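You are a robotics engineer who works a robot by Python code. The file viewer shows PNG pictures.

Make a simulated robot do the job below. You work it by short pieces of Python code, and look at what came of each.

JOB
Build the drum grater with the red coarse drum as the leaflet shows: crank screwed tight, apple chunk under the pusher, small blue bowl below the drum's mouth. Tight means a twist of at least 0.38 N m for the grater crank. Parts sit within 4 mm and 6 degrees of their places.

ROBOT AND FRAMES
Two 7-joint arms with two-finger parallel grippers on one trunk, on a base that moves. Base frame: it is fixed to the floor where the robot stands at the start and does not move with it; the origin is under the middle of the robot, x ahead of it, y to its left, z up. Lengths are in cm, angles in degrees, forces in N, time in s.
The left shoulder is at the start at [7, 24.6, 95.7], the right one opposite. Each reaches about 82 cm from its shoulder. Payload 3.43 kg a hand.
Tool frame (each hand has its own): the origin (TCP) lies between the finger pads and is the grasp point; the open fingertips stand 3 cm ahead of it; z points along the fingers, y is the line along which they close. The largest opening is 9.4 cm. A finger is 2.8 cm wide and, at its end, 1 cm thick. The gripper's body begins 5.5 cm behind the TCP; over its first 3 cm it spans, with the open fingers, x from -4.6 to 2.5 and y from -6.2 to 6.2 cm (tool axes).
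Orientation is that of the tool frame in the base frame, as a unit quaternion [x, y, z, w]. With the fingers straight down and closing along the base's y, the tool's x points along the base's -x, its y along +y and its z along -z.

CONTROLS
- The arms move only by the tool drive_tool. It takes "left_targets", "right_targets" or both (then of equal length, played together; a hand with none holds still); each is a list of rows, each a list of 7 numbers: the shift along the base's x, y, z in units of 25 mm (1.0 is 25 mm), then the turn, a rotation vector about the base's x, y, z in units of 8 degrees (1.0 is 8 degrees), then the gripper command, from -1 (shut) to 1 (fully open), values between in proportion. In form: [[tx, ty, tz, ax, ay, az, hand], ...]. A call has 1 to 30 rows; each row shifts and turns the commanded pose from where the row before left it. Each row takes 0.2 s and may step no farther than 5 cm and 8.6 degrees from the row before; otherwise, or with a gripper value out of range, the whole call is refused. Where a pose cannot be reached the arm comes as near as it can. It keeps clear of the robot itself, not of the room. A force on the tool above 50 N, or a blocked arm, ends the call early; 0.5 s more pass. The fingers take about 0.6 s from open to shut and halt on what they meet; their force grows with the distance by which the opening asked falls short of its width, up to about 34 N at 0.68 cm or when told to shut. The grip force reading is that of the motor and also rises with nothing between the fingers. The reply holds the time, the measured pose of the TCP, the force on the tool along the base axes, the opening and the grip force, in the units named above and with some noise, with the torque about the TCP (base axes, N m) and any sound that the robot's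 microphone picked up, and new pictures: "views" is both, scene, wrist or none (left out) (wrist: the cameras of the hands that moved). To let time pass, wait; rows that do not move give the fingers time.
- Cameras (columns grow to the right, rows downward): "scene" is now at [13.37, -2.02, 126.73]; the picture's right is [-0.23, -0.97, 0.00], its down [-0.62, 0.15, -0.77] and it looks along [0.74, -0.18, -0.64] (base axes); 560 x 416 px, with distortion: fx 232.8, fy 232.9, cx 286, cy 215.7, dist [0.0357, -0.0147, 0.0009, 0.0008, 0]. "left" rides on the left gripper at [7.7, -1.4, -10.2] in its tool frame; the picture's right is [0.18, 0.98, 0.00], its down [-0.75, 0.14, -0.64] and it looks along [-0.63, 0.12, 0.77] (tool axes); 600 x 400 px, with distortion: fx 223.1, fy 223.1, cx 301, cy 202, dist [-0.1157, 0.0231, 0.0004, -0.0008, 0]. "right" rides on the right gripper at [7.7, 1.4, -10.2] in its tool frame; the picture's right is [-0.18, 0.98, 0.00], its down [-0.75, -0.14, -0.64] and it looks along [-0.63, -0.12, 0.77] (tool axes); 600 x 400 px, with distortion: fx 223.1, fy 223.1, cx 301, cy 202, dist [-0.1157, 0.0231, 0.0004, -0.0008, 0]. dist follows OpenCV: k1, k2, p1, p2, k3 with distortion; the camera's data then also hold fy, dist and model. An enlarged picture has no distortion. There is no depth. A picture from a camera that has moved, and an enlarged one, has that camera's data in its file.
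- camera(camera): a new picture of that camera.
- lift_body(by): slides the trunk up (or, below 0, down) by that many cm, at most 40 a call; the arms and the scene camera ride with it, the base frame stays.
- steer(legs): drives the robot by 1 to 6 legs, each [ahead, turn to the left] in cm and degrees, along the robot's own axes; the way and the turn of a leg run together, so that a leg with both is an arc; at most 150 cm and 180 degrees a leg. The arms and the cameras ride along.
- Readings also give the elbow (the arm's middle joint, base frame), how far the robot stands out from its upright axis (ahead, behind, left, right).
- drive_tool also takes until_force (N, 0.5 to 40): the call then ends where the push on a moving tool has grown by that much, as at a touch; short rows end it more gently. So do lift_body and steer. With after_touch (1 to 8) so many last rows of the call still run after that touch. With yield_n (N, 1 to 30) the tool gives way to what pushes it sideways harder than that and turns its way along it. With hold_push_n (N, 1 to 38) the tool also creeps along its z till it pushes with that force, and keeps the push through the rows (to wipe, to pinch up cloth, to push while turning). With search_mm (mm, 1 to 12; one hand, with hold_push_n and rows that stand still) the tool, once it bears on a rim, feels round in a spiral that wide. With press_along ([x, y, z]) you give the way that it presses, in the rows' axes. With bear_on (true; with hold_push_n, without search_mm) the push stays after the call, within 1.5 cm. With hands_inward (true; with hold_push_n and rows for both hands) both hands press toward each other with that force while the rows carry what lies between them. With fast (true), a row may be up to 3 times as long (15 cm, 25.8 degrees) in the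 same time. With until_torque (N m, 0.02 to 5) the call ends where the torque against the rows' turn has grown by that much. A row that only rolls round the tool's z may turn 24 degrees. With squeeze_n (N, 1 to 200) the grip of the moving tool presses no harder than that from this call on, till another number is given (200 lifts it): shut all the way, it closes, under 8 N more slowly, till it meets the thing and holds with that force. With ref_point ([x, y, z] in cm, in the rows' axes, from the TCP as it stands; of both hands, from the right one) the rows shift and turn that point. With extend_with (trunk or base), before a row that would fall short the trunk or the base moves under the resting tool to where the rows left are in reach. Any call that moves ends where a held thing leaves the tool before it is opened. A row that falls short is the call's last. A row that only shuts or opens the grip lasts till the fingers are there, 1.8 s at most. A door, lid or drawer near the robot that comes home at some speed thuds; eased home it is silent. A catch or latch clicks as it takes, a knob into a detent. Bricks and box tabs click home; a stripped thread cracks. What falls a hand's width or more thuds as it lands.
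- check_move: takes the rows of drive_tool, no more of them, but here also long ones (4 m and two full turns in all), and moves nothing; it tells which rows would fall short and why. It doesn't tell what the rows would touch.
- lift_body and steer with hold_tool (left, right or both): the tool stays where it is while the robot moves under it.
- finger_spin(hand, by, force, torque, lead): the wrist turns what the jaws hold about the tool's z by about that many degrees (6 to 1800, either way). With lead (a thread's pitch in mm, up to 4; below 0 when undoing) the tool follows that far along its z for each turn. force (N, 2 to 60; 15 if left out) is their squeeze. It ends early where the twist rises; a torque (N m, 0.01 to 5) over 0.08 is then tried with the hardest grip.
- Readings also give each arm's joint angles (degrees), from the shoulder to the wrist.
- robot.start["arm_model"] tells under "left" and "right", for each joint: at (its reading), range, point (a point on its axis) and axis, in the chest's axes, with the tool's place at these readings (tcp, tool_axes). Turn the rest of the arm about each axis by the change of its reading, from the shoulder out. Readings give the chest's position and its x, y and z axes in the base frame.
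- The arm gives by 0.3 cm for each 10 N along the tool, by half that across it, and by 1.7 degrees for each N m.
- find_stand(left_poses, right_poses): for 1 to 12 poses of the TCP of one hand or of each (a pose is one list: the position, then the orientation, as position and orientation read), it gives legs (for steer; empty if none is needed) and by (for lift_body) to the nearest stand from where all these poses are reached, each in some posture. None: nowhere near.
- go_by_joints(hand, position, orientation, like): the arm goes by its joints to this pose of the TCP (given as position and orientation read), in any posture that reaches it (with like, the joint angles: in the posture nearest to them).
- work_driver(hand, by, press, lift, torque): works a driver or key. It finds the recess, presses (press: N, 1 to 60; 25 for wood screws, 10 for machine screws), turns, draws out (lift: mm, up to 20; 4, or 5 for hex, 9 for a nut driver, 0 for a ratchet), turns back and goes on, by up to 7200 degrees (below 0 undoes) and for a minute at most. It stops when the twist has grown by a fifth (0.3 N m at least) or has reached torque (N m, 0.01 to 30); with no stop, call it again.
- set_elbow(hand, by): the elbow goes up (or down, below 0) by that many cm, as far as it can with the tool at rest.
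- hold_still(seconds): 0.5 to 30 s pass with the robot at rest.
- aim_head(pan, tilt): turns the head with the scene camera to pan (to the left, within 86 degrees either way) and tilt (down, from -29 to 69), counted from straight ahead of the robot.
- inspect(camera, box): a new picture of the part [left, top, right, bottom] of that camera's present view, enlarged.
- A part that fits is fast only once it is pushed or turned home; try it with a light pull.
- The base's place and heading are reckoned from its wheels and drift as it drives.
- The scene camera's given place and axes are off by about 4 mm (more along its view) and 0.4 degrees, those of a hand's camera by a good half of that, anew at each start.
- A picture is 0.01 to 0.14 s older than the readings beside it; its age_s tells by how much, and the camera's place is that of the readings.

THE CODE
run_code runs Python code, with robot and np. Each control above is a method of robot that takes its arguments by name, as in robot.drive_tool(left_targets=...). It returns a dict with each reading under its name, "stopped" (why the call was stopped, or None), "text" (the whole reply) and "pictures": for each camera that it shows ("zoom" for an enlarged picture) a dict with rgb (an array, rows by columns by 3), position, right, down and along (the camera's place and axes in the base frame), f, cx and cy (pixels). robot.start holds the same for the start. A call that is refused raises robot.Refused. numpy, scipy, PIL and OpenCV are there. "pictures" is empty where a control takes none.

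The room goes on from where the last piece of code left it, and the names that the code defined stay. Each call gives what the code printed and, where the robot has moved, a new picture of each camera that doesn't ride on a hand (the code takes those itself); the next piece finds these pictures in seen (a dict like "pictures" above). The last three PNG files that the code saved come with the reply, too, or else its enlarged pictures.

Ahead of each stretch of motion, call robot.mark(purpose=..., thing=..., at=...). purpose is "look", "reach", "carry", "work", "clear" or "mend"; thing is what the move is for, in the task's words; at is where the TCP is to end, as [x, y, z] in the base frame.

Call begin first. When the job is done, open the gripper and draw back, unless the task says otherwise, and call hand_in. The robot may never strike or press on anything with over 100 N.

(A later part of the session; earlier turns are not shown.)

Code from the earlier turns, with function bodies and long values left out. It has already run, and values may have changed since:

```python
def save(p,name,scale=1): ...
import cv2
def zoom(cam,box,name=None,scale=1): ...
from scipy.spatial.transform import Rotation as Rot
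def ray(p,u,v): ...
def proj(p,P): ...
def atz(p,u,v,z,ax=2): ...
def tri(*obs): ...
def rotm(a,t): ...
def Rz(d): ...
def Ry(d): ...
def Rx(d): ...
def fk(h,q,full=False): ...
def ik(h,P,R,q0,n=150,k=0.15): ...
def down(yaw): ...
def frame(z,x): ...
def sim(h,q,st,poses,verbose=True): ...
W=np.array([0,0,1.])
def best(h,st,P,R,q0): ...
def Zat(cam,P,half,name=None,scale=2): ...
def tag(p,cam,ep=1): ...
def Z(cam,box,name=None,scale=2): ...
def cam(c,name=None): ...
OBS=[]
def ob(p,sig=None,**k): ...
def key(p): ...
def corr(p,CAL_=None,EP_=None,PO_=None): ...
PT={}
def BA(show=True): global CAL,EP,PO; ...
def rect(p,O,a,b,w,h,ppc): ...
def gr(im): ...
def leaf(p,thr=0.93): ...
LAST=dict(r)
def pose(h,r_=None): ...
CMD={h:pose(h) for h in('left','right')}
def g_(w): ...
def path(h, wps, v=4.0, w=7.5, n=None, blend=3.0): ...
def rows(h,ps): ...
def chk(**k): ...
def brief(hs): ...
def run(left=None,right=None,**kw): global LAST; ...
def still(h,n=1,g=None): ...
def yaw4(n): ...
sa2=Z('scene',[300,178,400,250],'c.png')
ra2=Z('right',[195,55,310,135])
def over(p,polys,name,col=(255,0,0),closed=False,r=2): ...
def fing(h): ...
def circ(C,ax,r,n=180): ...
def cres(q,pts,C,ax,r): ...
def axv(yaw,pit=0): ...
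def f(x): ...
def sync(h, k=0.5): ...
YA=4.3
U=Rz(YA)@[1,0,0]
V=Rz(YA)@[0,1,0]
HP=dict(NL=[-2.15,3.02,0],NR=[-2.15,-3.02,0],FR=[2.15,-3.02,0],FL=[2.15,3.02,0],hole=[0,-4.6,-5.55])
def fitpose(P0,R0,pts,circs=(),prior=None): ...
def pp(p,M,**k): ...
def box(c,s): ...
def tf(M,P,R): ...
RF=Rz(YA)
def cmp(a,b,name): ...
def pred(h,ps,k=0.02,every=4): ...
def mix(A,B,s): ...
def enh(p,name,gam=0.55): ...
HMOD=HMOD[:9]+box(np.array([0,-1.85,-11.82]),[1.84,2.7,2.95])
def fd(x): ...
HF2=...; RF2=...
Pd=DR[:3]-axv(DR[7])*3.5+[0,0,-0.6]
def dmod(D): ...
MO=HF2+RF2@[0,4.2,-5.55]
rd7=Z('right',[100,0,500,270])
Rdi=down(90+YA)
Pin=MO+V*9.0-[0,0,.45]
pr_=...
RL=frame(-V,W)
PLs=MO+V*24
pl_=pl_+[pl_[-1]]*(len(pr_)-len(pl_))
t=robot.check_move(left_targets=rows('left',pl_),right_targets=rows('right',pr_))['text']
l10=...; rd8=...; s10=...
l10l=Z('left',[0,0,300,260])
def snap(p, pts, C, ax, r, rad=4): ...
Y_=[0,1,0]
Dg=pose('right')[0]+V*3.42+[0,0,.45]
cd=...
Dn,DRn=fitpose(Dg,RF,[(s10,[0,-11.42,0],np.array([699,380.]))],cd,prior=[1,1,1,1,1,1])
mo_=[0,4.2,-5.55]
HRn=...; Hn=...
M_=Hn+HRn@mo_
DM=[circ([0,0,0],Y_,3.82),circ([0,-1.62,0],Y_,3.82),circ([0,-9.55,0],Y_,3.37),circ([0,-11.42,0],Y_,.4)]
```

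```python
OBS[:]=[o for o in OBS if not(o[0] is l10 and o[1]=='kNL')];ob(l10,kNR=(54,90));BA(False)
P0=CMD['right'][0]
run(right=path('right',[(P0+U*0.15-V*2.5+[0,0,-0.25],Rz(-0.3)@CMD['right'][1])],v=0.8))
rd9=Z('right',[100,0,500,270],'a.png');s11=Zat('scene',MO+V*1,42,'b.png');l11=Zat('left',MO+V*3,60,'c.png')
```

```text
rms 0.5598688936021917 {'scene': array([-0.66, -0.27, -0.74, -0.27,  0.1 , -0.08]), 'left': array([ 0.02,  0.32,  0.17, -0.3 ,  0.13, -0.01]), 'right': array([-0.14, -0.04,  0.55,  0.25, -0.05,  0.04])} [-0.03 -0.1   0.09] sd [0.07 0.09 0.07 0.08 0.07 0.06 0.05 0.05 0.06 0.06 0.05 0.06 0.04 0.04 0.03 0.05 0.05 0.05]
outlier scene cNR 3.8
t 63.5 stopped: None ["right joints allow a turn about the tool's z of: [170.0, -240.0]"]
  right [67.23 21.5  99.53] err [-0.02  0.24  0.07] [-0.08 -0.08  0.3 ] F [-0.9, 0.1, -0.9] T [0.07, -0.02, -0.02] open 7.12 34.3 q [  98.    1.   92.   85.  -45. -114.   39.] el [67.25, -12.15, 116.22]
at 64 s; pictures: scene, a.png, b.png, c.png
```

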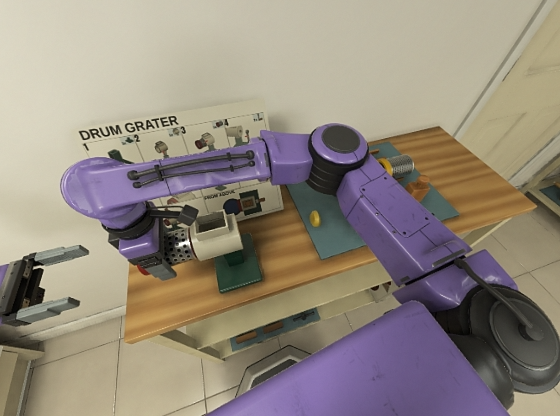

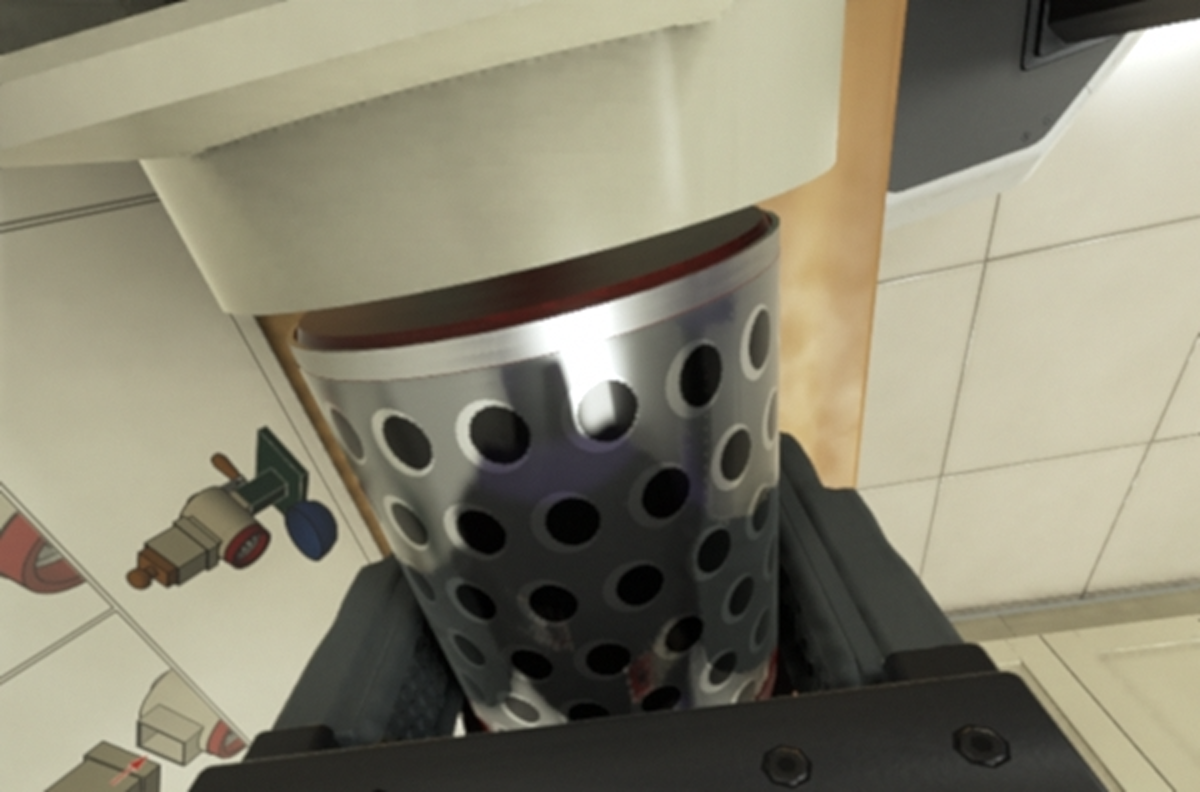

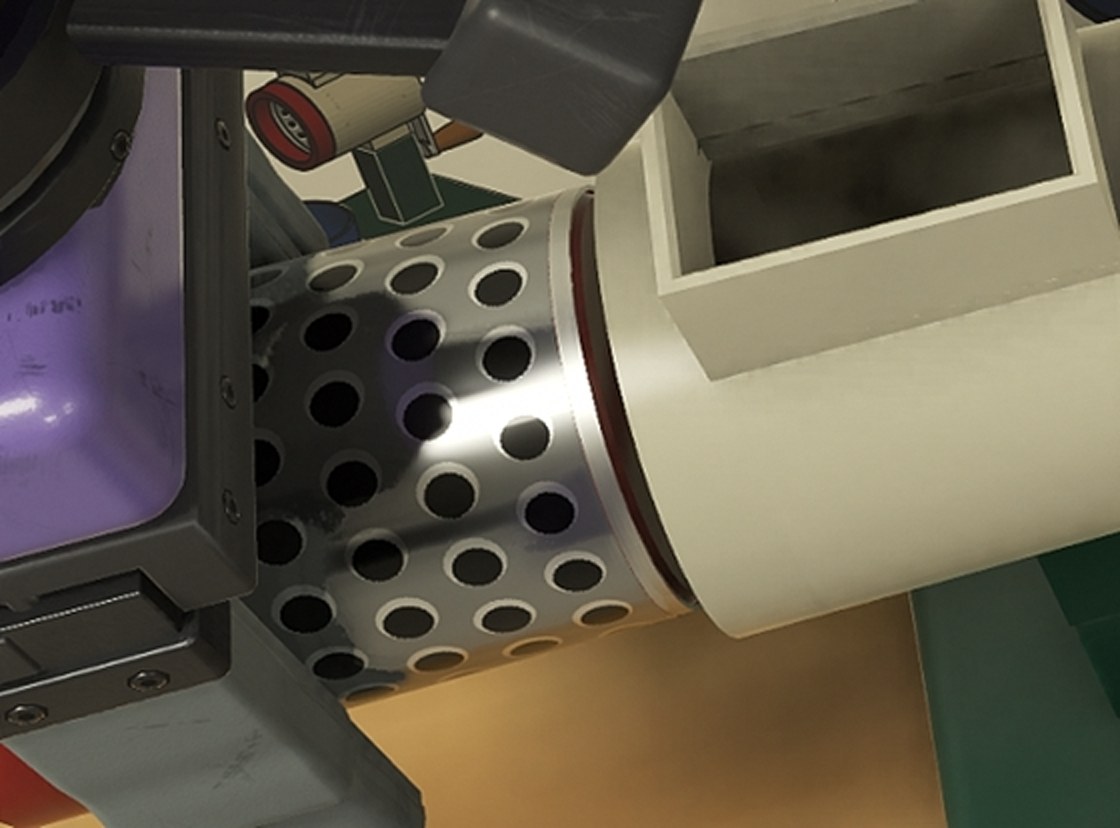

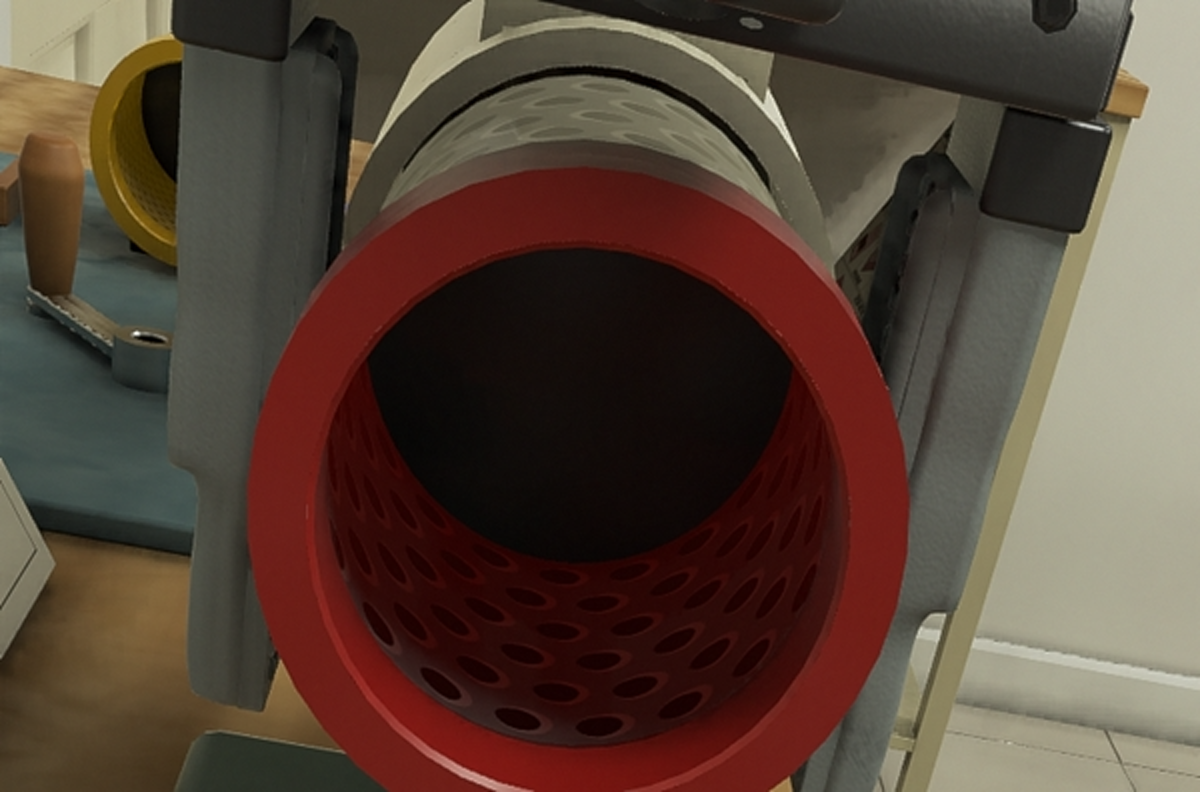

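```python
P0=CMD['right'][0]
r=run(right=path('right',[(P0-V*4.75,)],v=0.45),until_force=5)
print(RF.T@(pose('right')[0]-MO))
s12=Zat('scene',MO+V*1,60,'b.png');l12=Zat('left',MO+V*3,60,'c.png')
```

```text
t 66.5 stopped: None ["right joints allow a turn about the tool's z of: [190.0, -240.0]"]
  right [67.57 16.62 99.46] err [-0.03  0.1   0.  ] [-0.16 -0.01  0.13] F [-0.5, 0.6, 0.1] T [0.01, 0.01, -0.02] open 7.12 34.4 q [  97.   10.   93.   96.  -45. -114.   40.] el [68.37, -16.77, 115.8]
[ 0.12  1.85 -0.7 ]
at 67 s; pictures: scene, b.png, c.png
```

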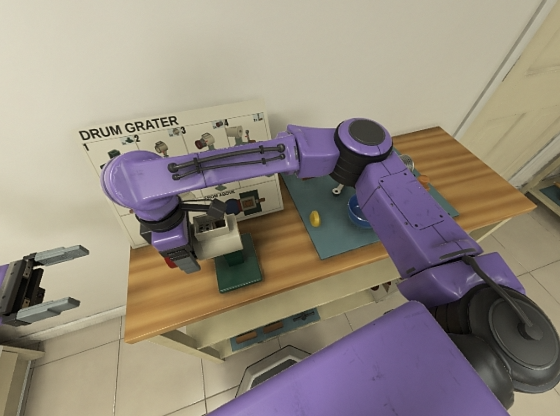

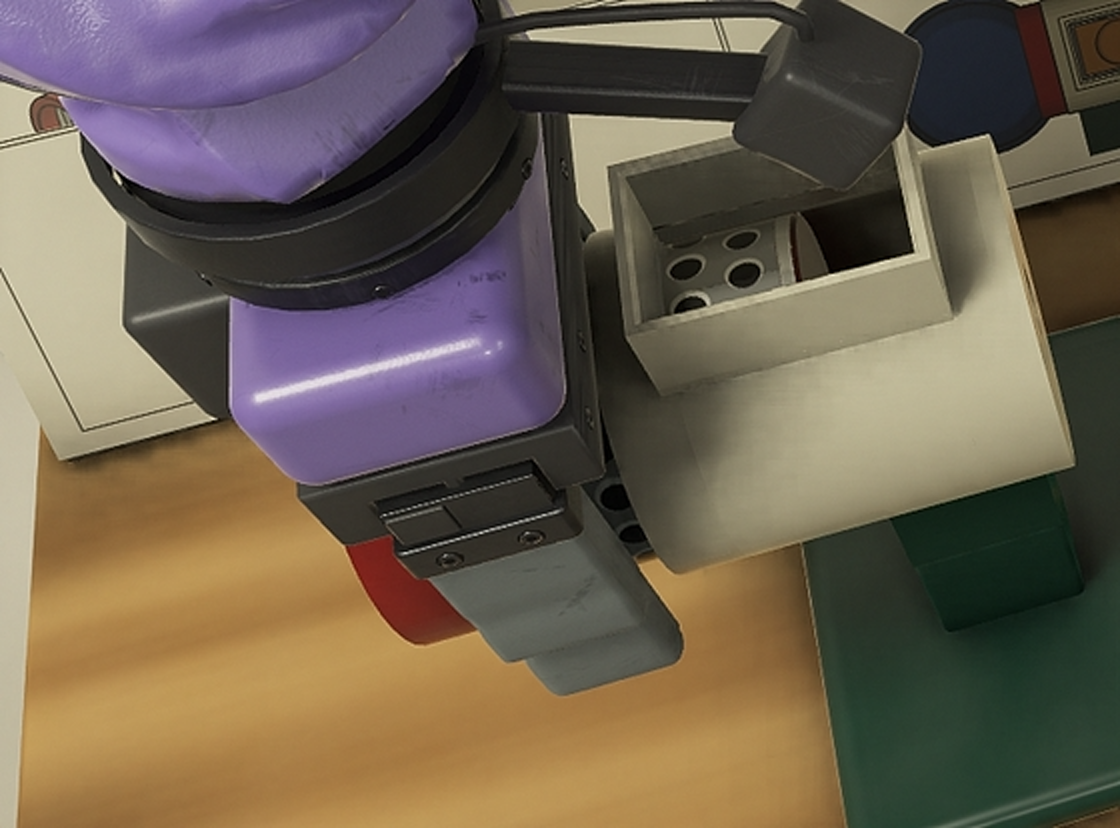

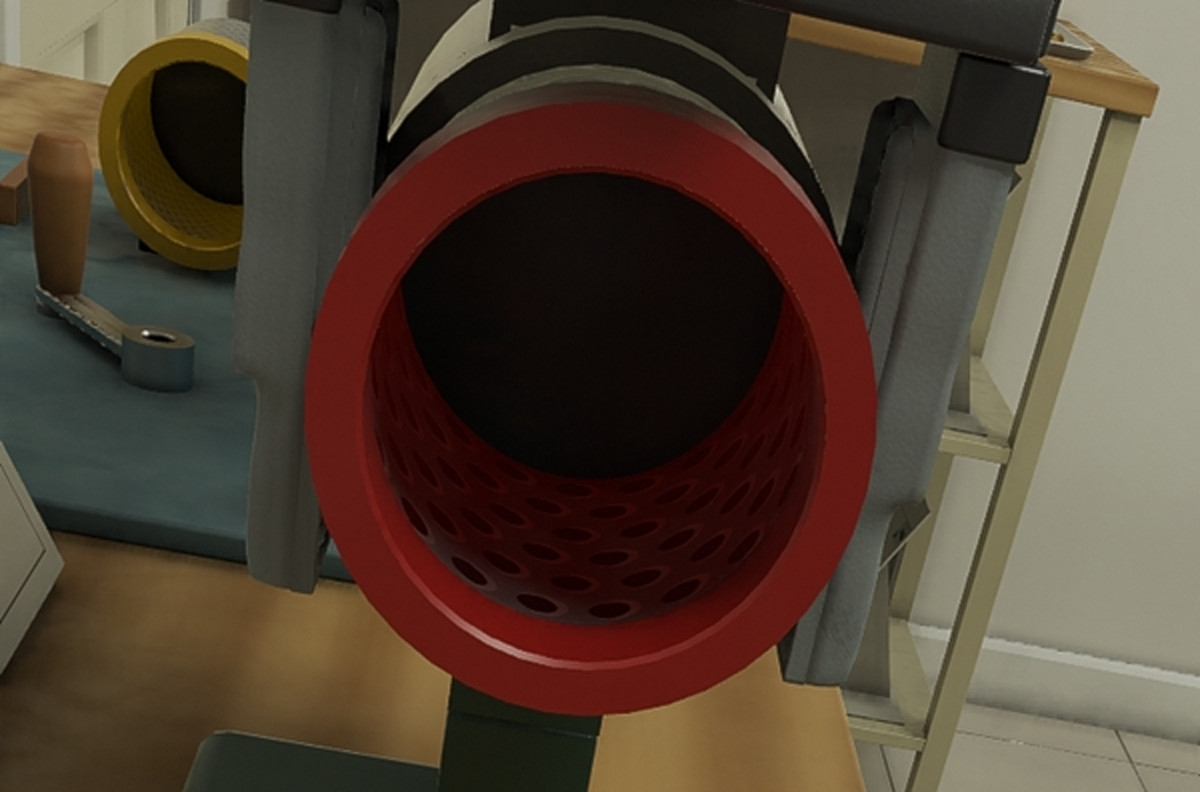

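```python
P0=CMD['right'][0]
robot.mark(purpose='clear',thing='red coarse drum',at=[float(x) for x in P0+[0,0,11]])
run(right=still('right',1,g_(8.6)))
sync('left',0.7)
robot.mark(purpose='reach',thing='red coarse drum',at=[float(x) for x in MO+V*6.9])
run(right=path('right',[(P0+[0,0,11.5],)],v=2.5),left=path('left',[(MO+V*10.5,RL)],v=2.5))
s13=Zat('scene',MO+V*3,60,'b.png');l13=Z('left',[130,0,470,260],'c.png');r13=Z('right',[100,0,500,270],'a.png')
```

```text
t 67.1 stopped: None ["right joints allow a turn about the tool's z of: [190.0, -240.0]"]
  right [67.59 16.62 99.44] err [-0.01  0.1  -0.02] [-0.16 -0.17  0.13] F [0.4, -0.5, -0.7] T [-0.05, -0.01, -0.02] open 8.6 0.0 q [  97.   10.   93.   95.  -45. -114.   40.] el [68.37, -16.77, 115.8]
t 69.1 stopped: None ["left joints allow a turn about the tool's z of: [250.0, -110.0]", "right joints allow a turn about the tool's z of: [190.0, -240.0]"]
  left [ 66.79  25.3  100.44] err [-0.01  0.06  0.28] [-0.18  0.28  0.23] F [-0.1, -0.2, 0.5] T [-0.05, -0.02, 0.02] open 9.41 0.0 q [135.  36.   6. 111.  79. -92.  60.] el [45.7, 48.25, 126.86]
  right [ 67.47  16.72 110.94] err [-0.13  0.2  -0.02] [-0.16 -0.01  0.13] F [0.3, 1.3, -0.7] T [-0.01, 0.0, -0.01] open 8.6 0.1 q [ 111.    8.   96.   87.  -26. -124.   42.] el [66.52, -15.97, 123.23]
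at 69 s; pictures: scene, b.png, c.png, a.png
```

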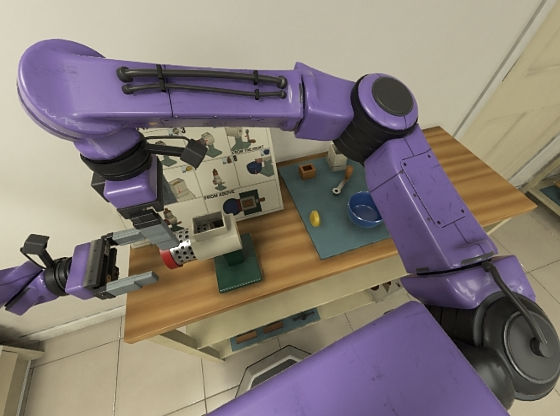

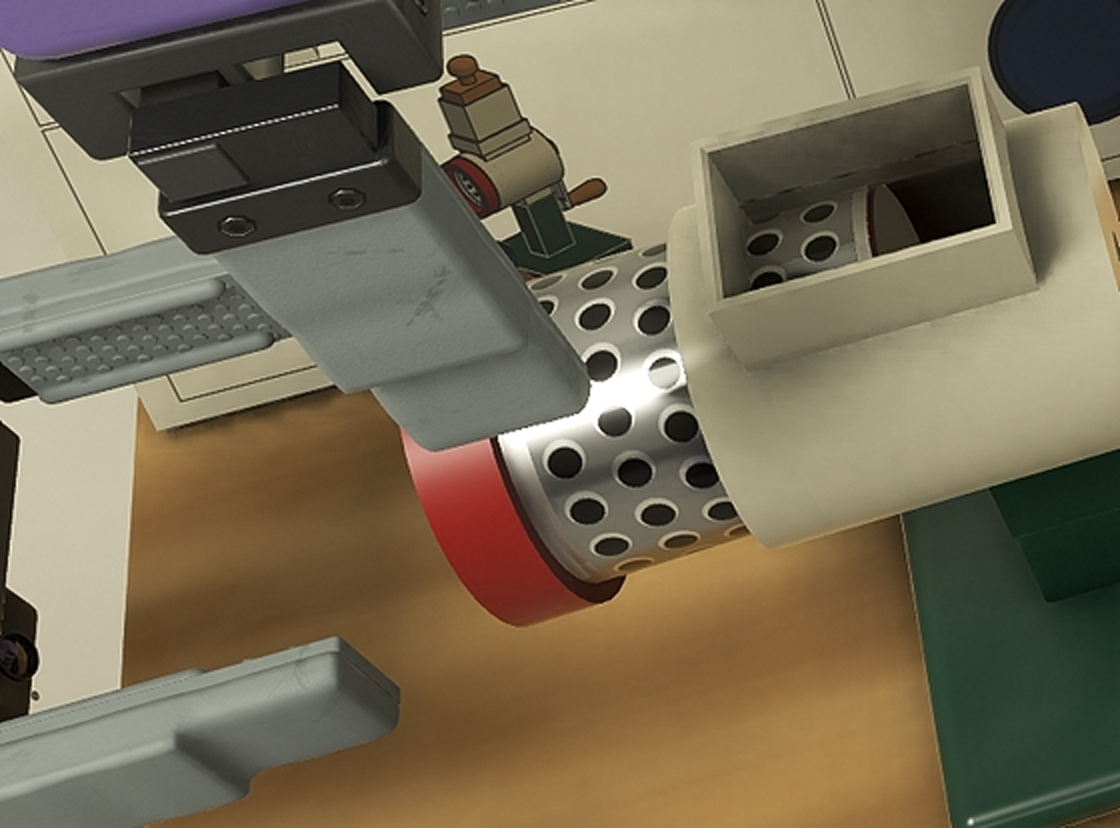

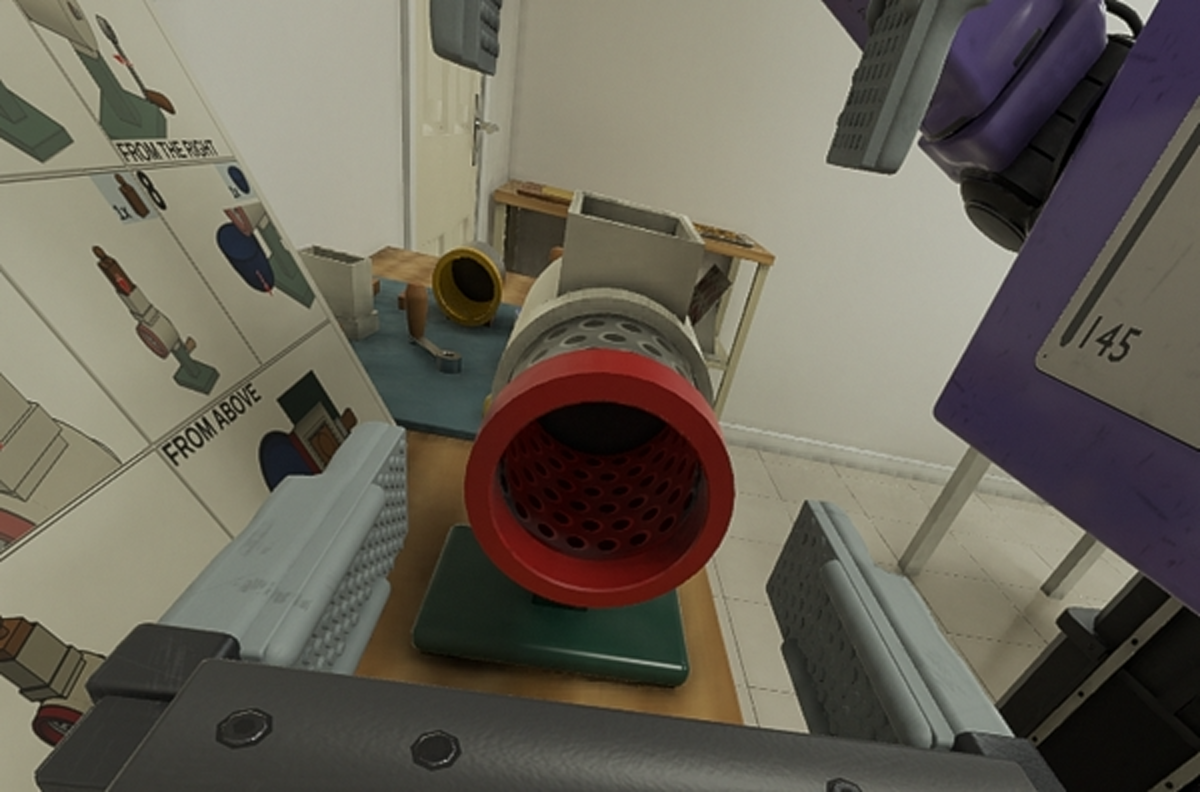

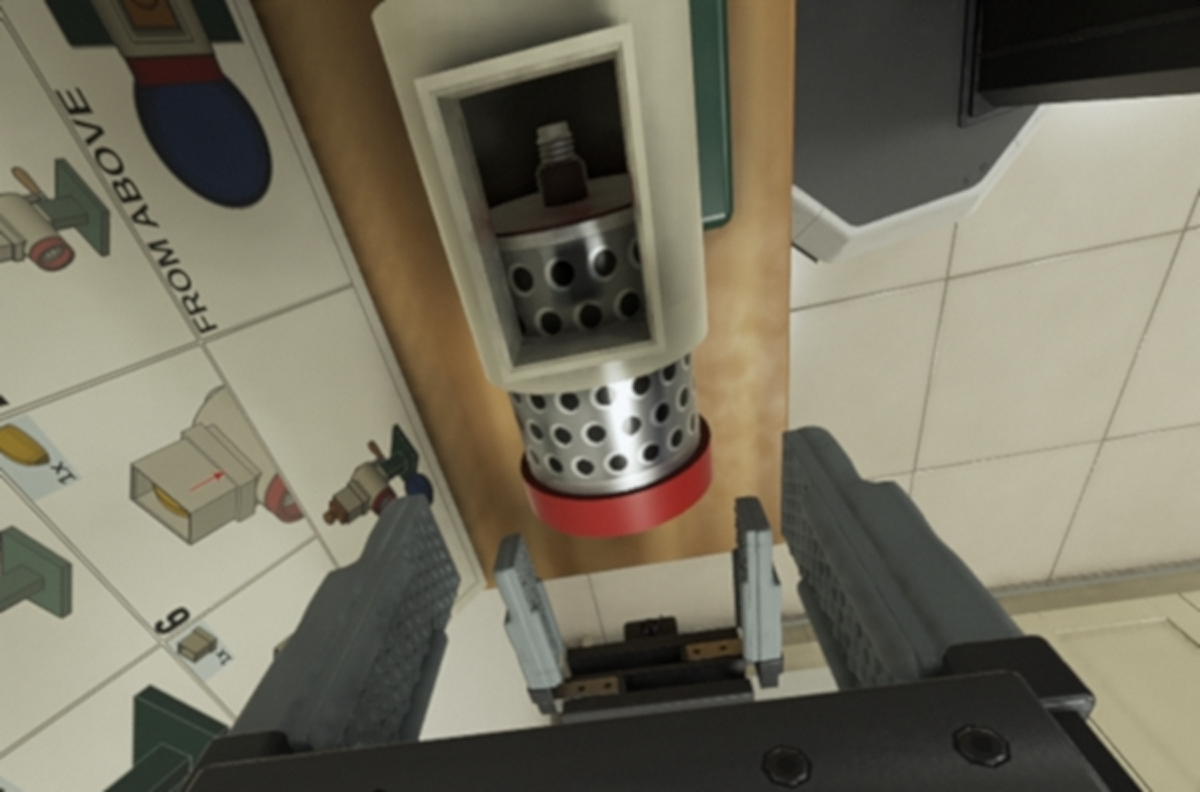

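```python
print(leaf(r13,.9),leaf(l13,.9));BA(False)
Hn,HRn=fitpose(HF2,RF2,pp(s13,HP,NL=(712,313),NR=(1015,231),FR=(981,67),FL=(692,140))+pp(r13,HP,FR=(414,80),NR=(632,24),NL=(664,354))+pp(l13,HP,NL=(704,241),NR=(688,216),FR=(576,190),FL=(567,212)))
print('housing',RF.T@(Hn-HF2),Rot.from_matrix(RF.T@HRn).as_rotvec(degrees=True),'mouth',RF.T@(Hn+HRn@mo_-MO))
Dn,DRn=fitpose(MO+V*5.3,RF,[(r13,[0,-11.42,0],np.array([552,127.]))],[(l13,[0,0,0],Y_,3.82,[(464,490),(500,398),(600,367),(700,412),(735,492),(700,570),(597,608),(500,570)]),(s13,[0,0,0],Y_,3.82,[(404,450),(430,530),(470,595),(515,626)]),(s13,[0,-1.62,0],Y_,3.82,[(492,450),(520,530),(560,585),(600,602)]),(r13,[0,0,0],Y_,3.82,[(540,522),(605,535),(680,515),(710,470)])],prior=[1,1,1,3,3,3])
print('drum front',RF.T@(Dn-MO),Rot.from_matrix(RF.T@DRn).as_rotvec(degrees=True))
P,R=pose('left')
X,e=tri((corr(s13),335,637),(corr(l13),808,500),(corr(r13),738,499));print('tip',R.T@(X-P),e)
X,e=tri((corr(s13),400,688),(corr(l13),766,588));print('tip',R.T@(X-P),e)
X,e=tri((corr(l13),404,427),(corr(r13),519,535));print('tip',R.T@(X-P),e)
```

```text
6 8
rms 0.5629492803776629 {'scene': array([-0.66, -0.25, -0.73, -0.28,  0.08, -0.07]), 'left': array([ 0.02,  0.3 ,  0.16, -0.3 ,  0.15, -0.  ]), 'right': array([-0.12, -0.06,  0.57,  0.27, -0.04,  0.05])} [-0.01 -0.09  0.08] sd [0.07 0.09 0.07 0.08 0.07 0.06 0.05 0.05 0.05 0.05 0.05 0.06 0.03 0.04 0.03 0.05 0.05 0.05]
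outlier scene cNR 3.8
fit rms 2.02 max 4.9
housing [ 0.    0.39 -0.01] [-1.22  0.7  -0.43] mouth [-0.02  0.24 -0.13]
fit rms 2.65 max 7.0
drum front [ 0.04  5.71 -0.6 ] [-2.35  0.01 -0.09]
tip [0.97 4.76 3.35] [0.61, 0.33, 0.77]
tip [-1.43  4.75  2.87] [0.07, 0.07]
tip [ 0.71 -4.79  3.94] [0.37, 0.37]
at 69 s; pictures: none, as the robot has not moved
```

```python
sync('left',0.6)
run(left=path('left',[(MO+V*7.15+[0,0,-0.5],RL,g_(8.8))],v=1.5))
run(left=still('left',1,-1),squeeze_n=22)
l14=Z('left',[130,0,470,260]);s14=Zat('scene',MO+V*3,60,'b.png')
robot.mark(purpose='work',thing='red coarse drum',at=[float(x) for x in MO+V*3.05])
if 7.3<LAST['left_opening']<8.0:
    r=run(left=path('left',[(MO+V*6.3+[0,0,-0.1],),(MO+V*2.8+[0,0,-0.05],)],v=0.4,blend=0.3),until_force=6)
    print(RF.T@(pose('left')[0]-MO))
    l15=Z('left',[130,0,470,260]);cmp(l14,l15,'a.png');s15=Zat('scene',MO-V*2,60,'c.png')
```

```text
t 70.6 stopped: None ["left joints allow a turn about the tool's z of: [250.0, -110.0]"]
  left [66.99 21.88 99.56] err [-0.06 -0.02 -0.1 ] [-0.24  0.22  0.17] F [0.7, 0.5, -0.3] T [0.01, 0.04, -0.02] open 8.83 0.2 q [132.  33.   9. 113.  82. -88.  55.] el [47.02, 47.0, 126.93]
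t 71.5 stopped: None ["left joints allow a turn about the tool's z of: [250.0, -110.0]"]
  left [67.   21.91 99.53] err [-0.05  0.01 -0.13] [-0.01  0.23  0.4 ] F [-1.0, 0.8, -0.1] T [-0.02, -0.02, 0.01] open 7.61 19.3 q [132.  33.   9. 113.  82. -88.  55.] el [46.96, 46.82, 126.88]
t 74.6 stopped: None ["left joints allow a turn about the tool's z of: [290.0, -120.0]"]
  left [ 67.48  17.69 100.14] err [0.1  0.13 0.03] [-0.01  0.23  0.17] F [-0.8, 4.0, -0.8] T [0.11, 0.01, -0.07] open 7.61 19.6 q [132.  29.  14. 115.  85. -83.  51.] el [48.39, 45.23, 126.95]
[ 0.11  2.92 -0.02]
at 75 s; pictures: scene, b.png, a.png, c.png
```

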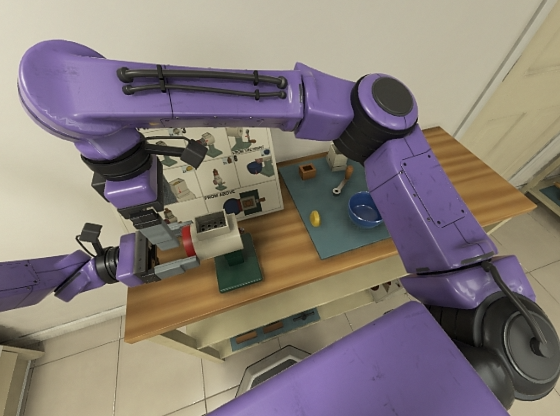

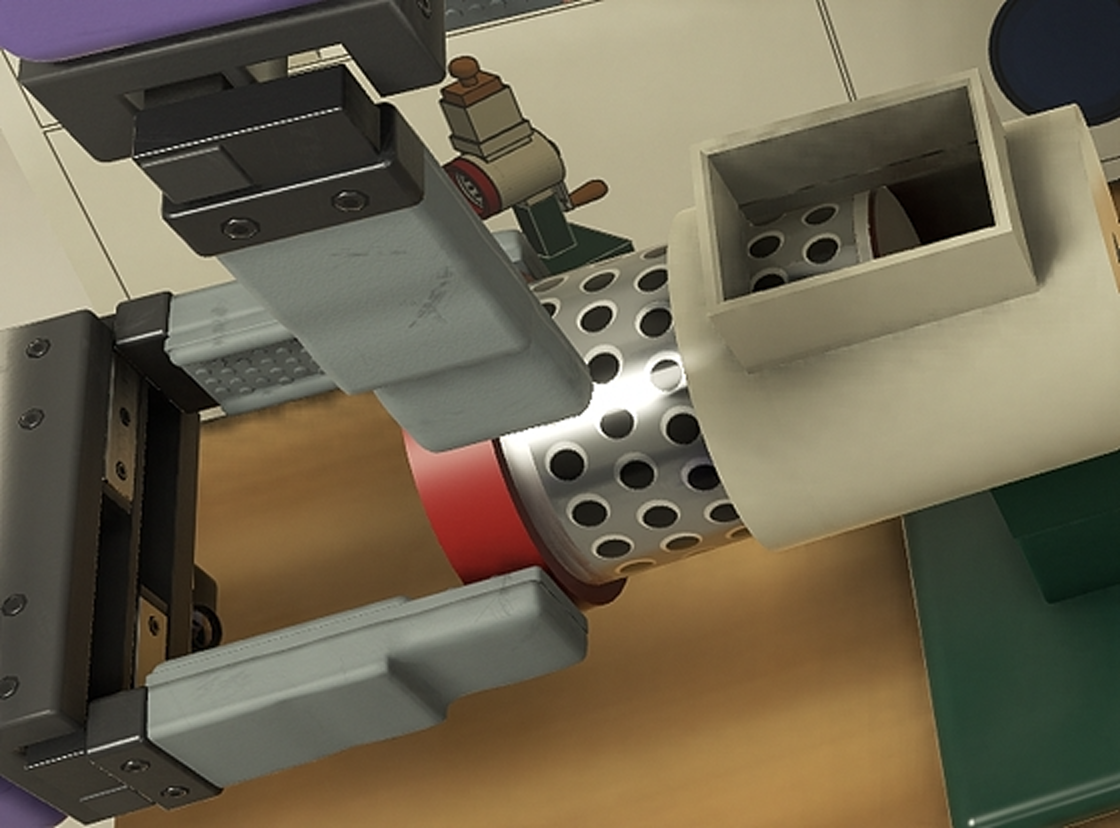

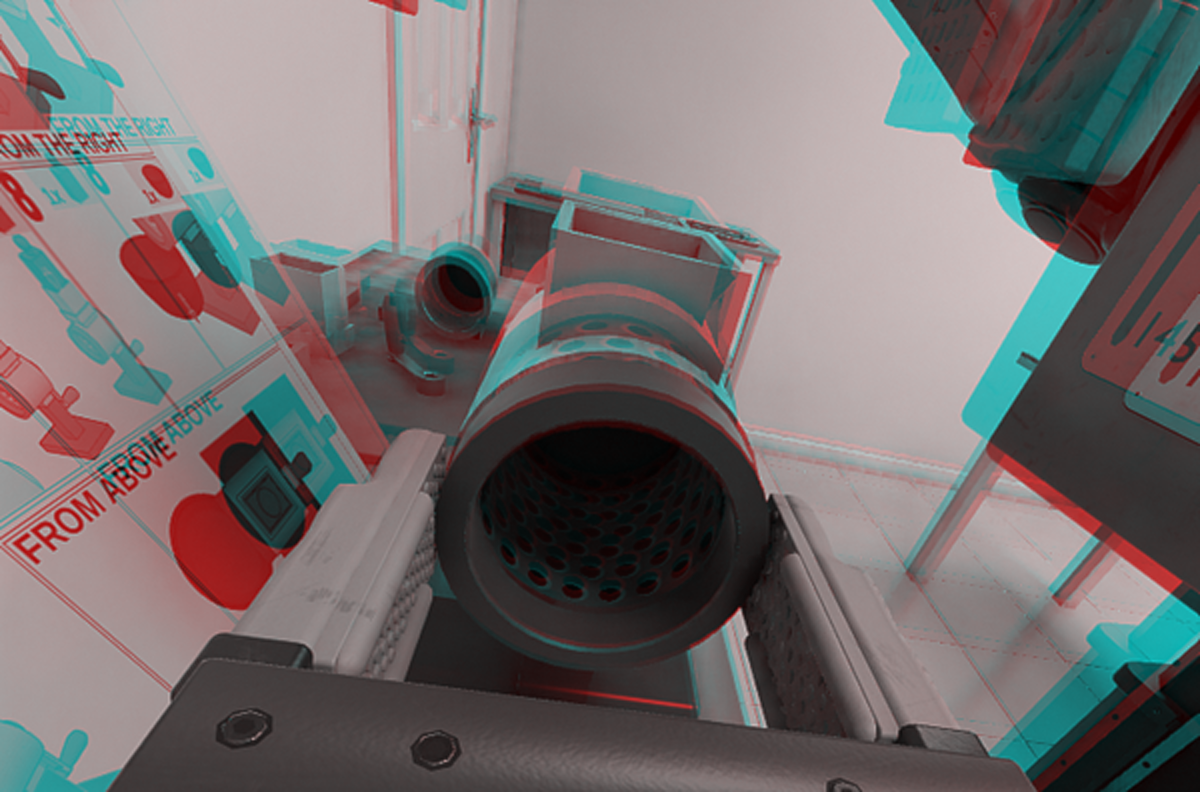

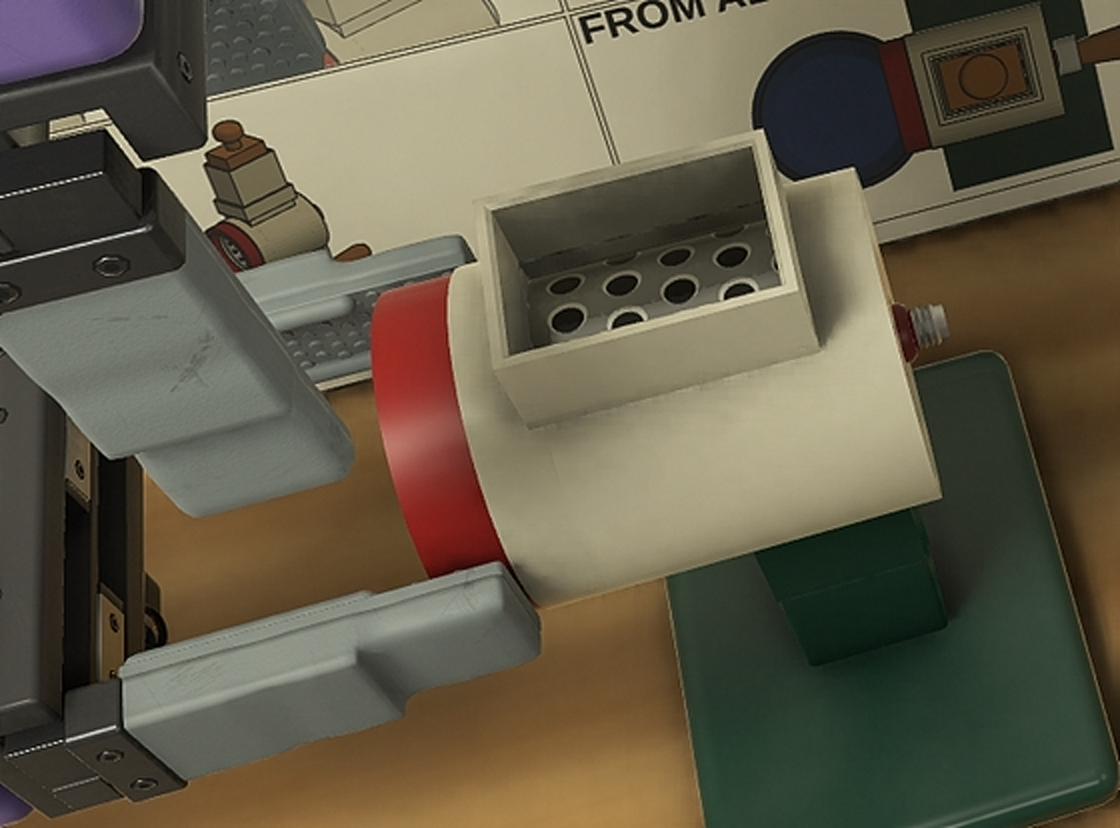

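```python
over(s15,[np.array([PT['cNL'],PT['cNR']])-[0,0,7.1]]+tf(HMOD[:4],HF2,RF2),'c.png')
ob(l12,hub=(158,337),knob=(60,135));ob(l11,hub=(149,338));ob(sa2,hub=(409,159));ob(ra2,hub=(648,755));BA(False)
HB=PT['hub'];KN=PT['knob'];print(HB,KN,np.linalg.norm((KN-HB)[:2]),PT['bNL'])
ya=np.degrees(np.arctan2(*(KN-HB)[1::-1]));print(ya)
Rk=down(ya);Pk=np.array([HB[0],HB[1],87.0+3.1])
robot.mark(purpose='reach',thing='grater crank',at=[float(x) for x in Pk])
sync('right',0.6);Rc=CMD['right'][1]
p1=path('right',[([70,5,112],down(65)),(Pk+[-1.5,3,13],Rk,g_(4.6)),(Pk+[0,0,5],)],v=3.5,w=8.3);print(len(p1));chk(right=p1+[(Pk,Rk,0)]);pred('right',p1)
```

```text
rms 0.5585269951239047 {'scene': array([-0.65, -0.24, -0.73, -0.27,  0.07, -0.07]), 'left': array([ 0.02,  0.3 ,  0.15, -0.31,  0.17,  0.  ]), 'right': array([-0.13, -0.06,  0.56,  0.27, -0.03,  0.04])} [-0.02 -0.1   0.08] sd [0.07 0.09 0.07 0.08 0.07 0.06 0.05 0.05 0.05 0.05 0.05 0.06 0.03 0.04 0.03 0.05 0.05 0.05]
outlier scene cNR 3.8
[ 83.4  -24.2   88.31] [ 88.22 -29.68  92.55] 7.295164227991378 [ 91.53 -15.73  86.91]
-48.69254896245825
22
every row is in reach
3 [ 120.   28.   87.  102.  -22. -118.   56.] 0.0 elbow [ 64.71 -25.98 126.07]
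7 [ 127.   42.   76.  109.  -24. -113.   75.] 0.0 elbow [ 61.83 -33.05 126.07]
11 [ 132.   52.   65.  110.  -29. -110.   95.] 0.0 elbow [ 59.14 -37.79 124.71]
15 [ 135.   61.   55.  108.  -34. -109.  115.] 0.0 elbow [ 56.85 -41.04 122.82]
19 [ 130.   67.   50.  103.  -44. -102.  122.] 0.0 elbow [ 55.92 -42.96 119.77]
21 [127.  68.  49. 102. -49. -97. 118.] 0.0 elbow [ 56.08 -43.16 118.69]
at 75 s; pictures: scene, c.png
```

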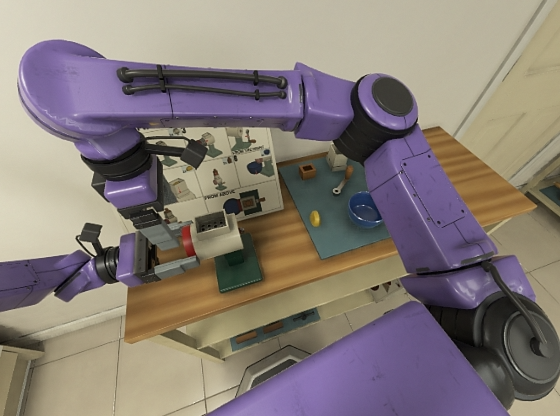

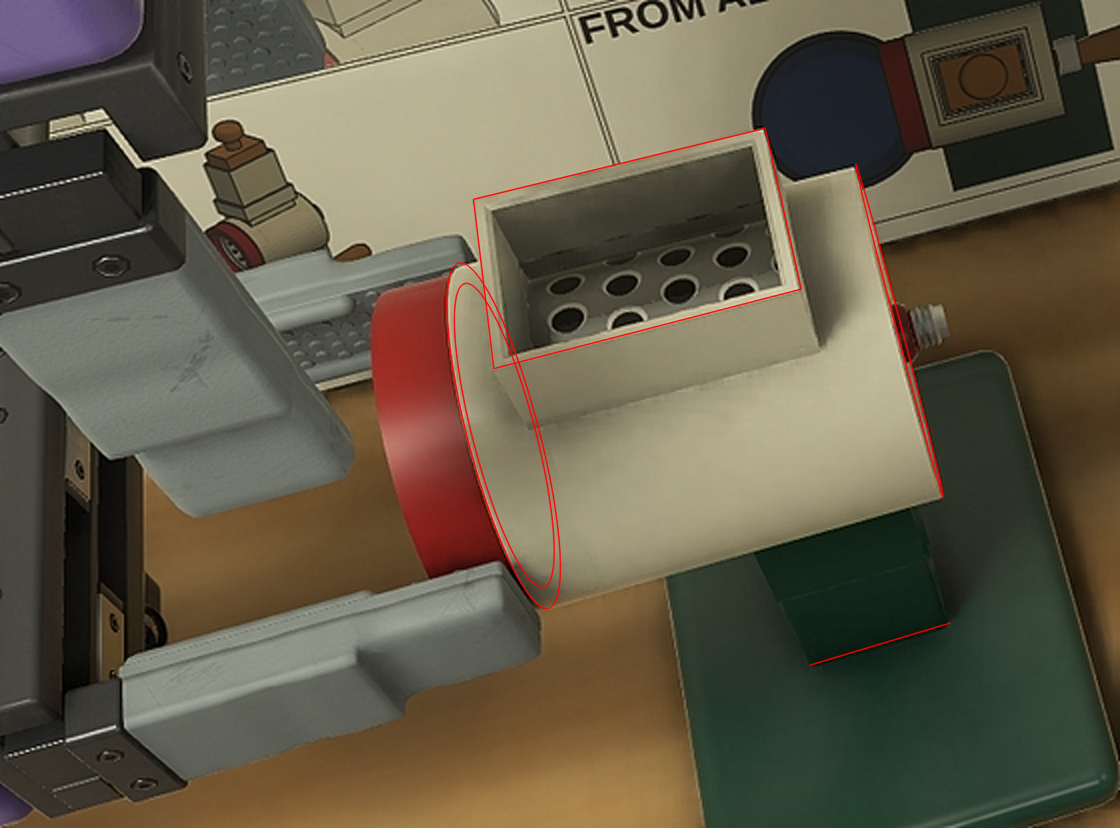

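```python
run(right=p1);brief(['left'])
l16=Z('left',[130,0,470,260]);cmp(l15,l16,'c.png')
rk1=Zat('right',HB+[1,-1,1],90);over(rk1,[circ(HB,W,1.2),circ(HB,W,.5),circ(HB-[0,0,1.4],W,1.2),circ(KN,W,.7)]+fing('right'),'a.png')
lk1=Zat('left',HB+[1,-1,3],45,'b.png');sk1=Zat('scene',HB+[1,-1,3],40)
```

```text
t 79.5 stopped: None ["right joints allow a turn about the tool's z of: [50.0, -300.0]"]
  right [ 83.32 -24.31  94.88] err [-0.08 -0.11 -0.22] [0.   0.   0.02] F [-0.4, -0.3, 0.1] T [0.02, 0.0, 0.0] open 4.67 0.1 q [ 120.   70.   56.  102.  -50. -100.  120.] el [56.06, -43.83, 117.08]
t 79.5 stopped: None ["right joints allow a turn about the tool's z of: [50.0, -300.0]"]
  left [ 67.5   17.68 100.15] err [0.12 0.12 0.04] [-0.12  0.22  0.06] F [-1.7, 4.6, 0.2] T [0.05, 0.02, -0.08] open 7.61 19.2 q [131.  29.  14. 115.  85. -83.  51.] el [48.49, 45.38, 127.25]
at 79 s; pictures: scene, c.png, a.png, b.png
```

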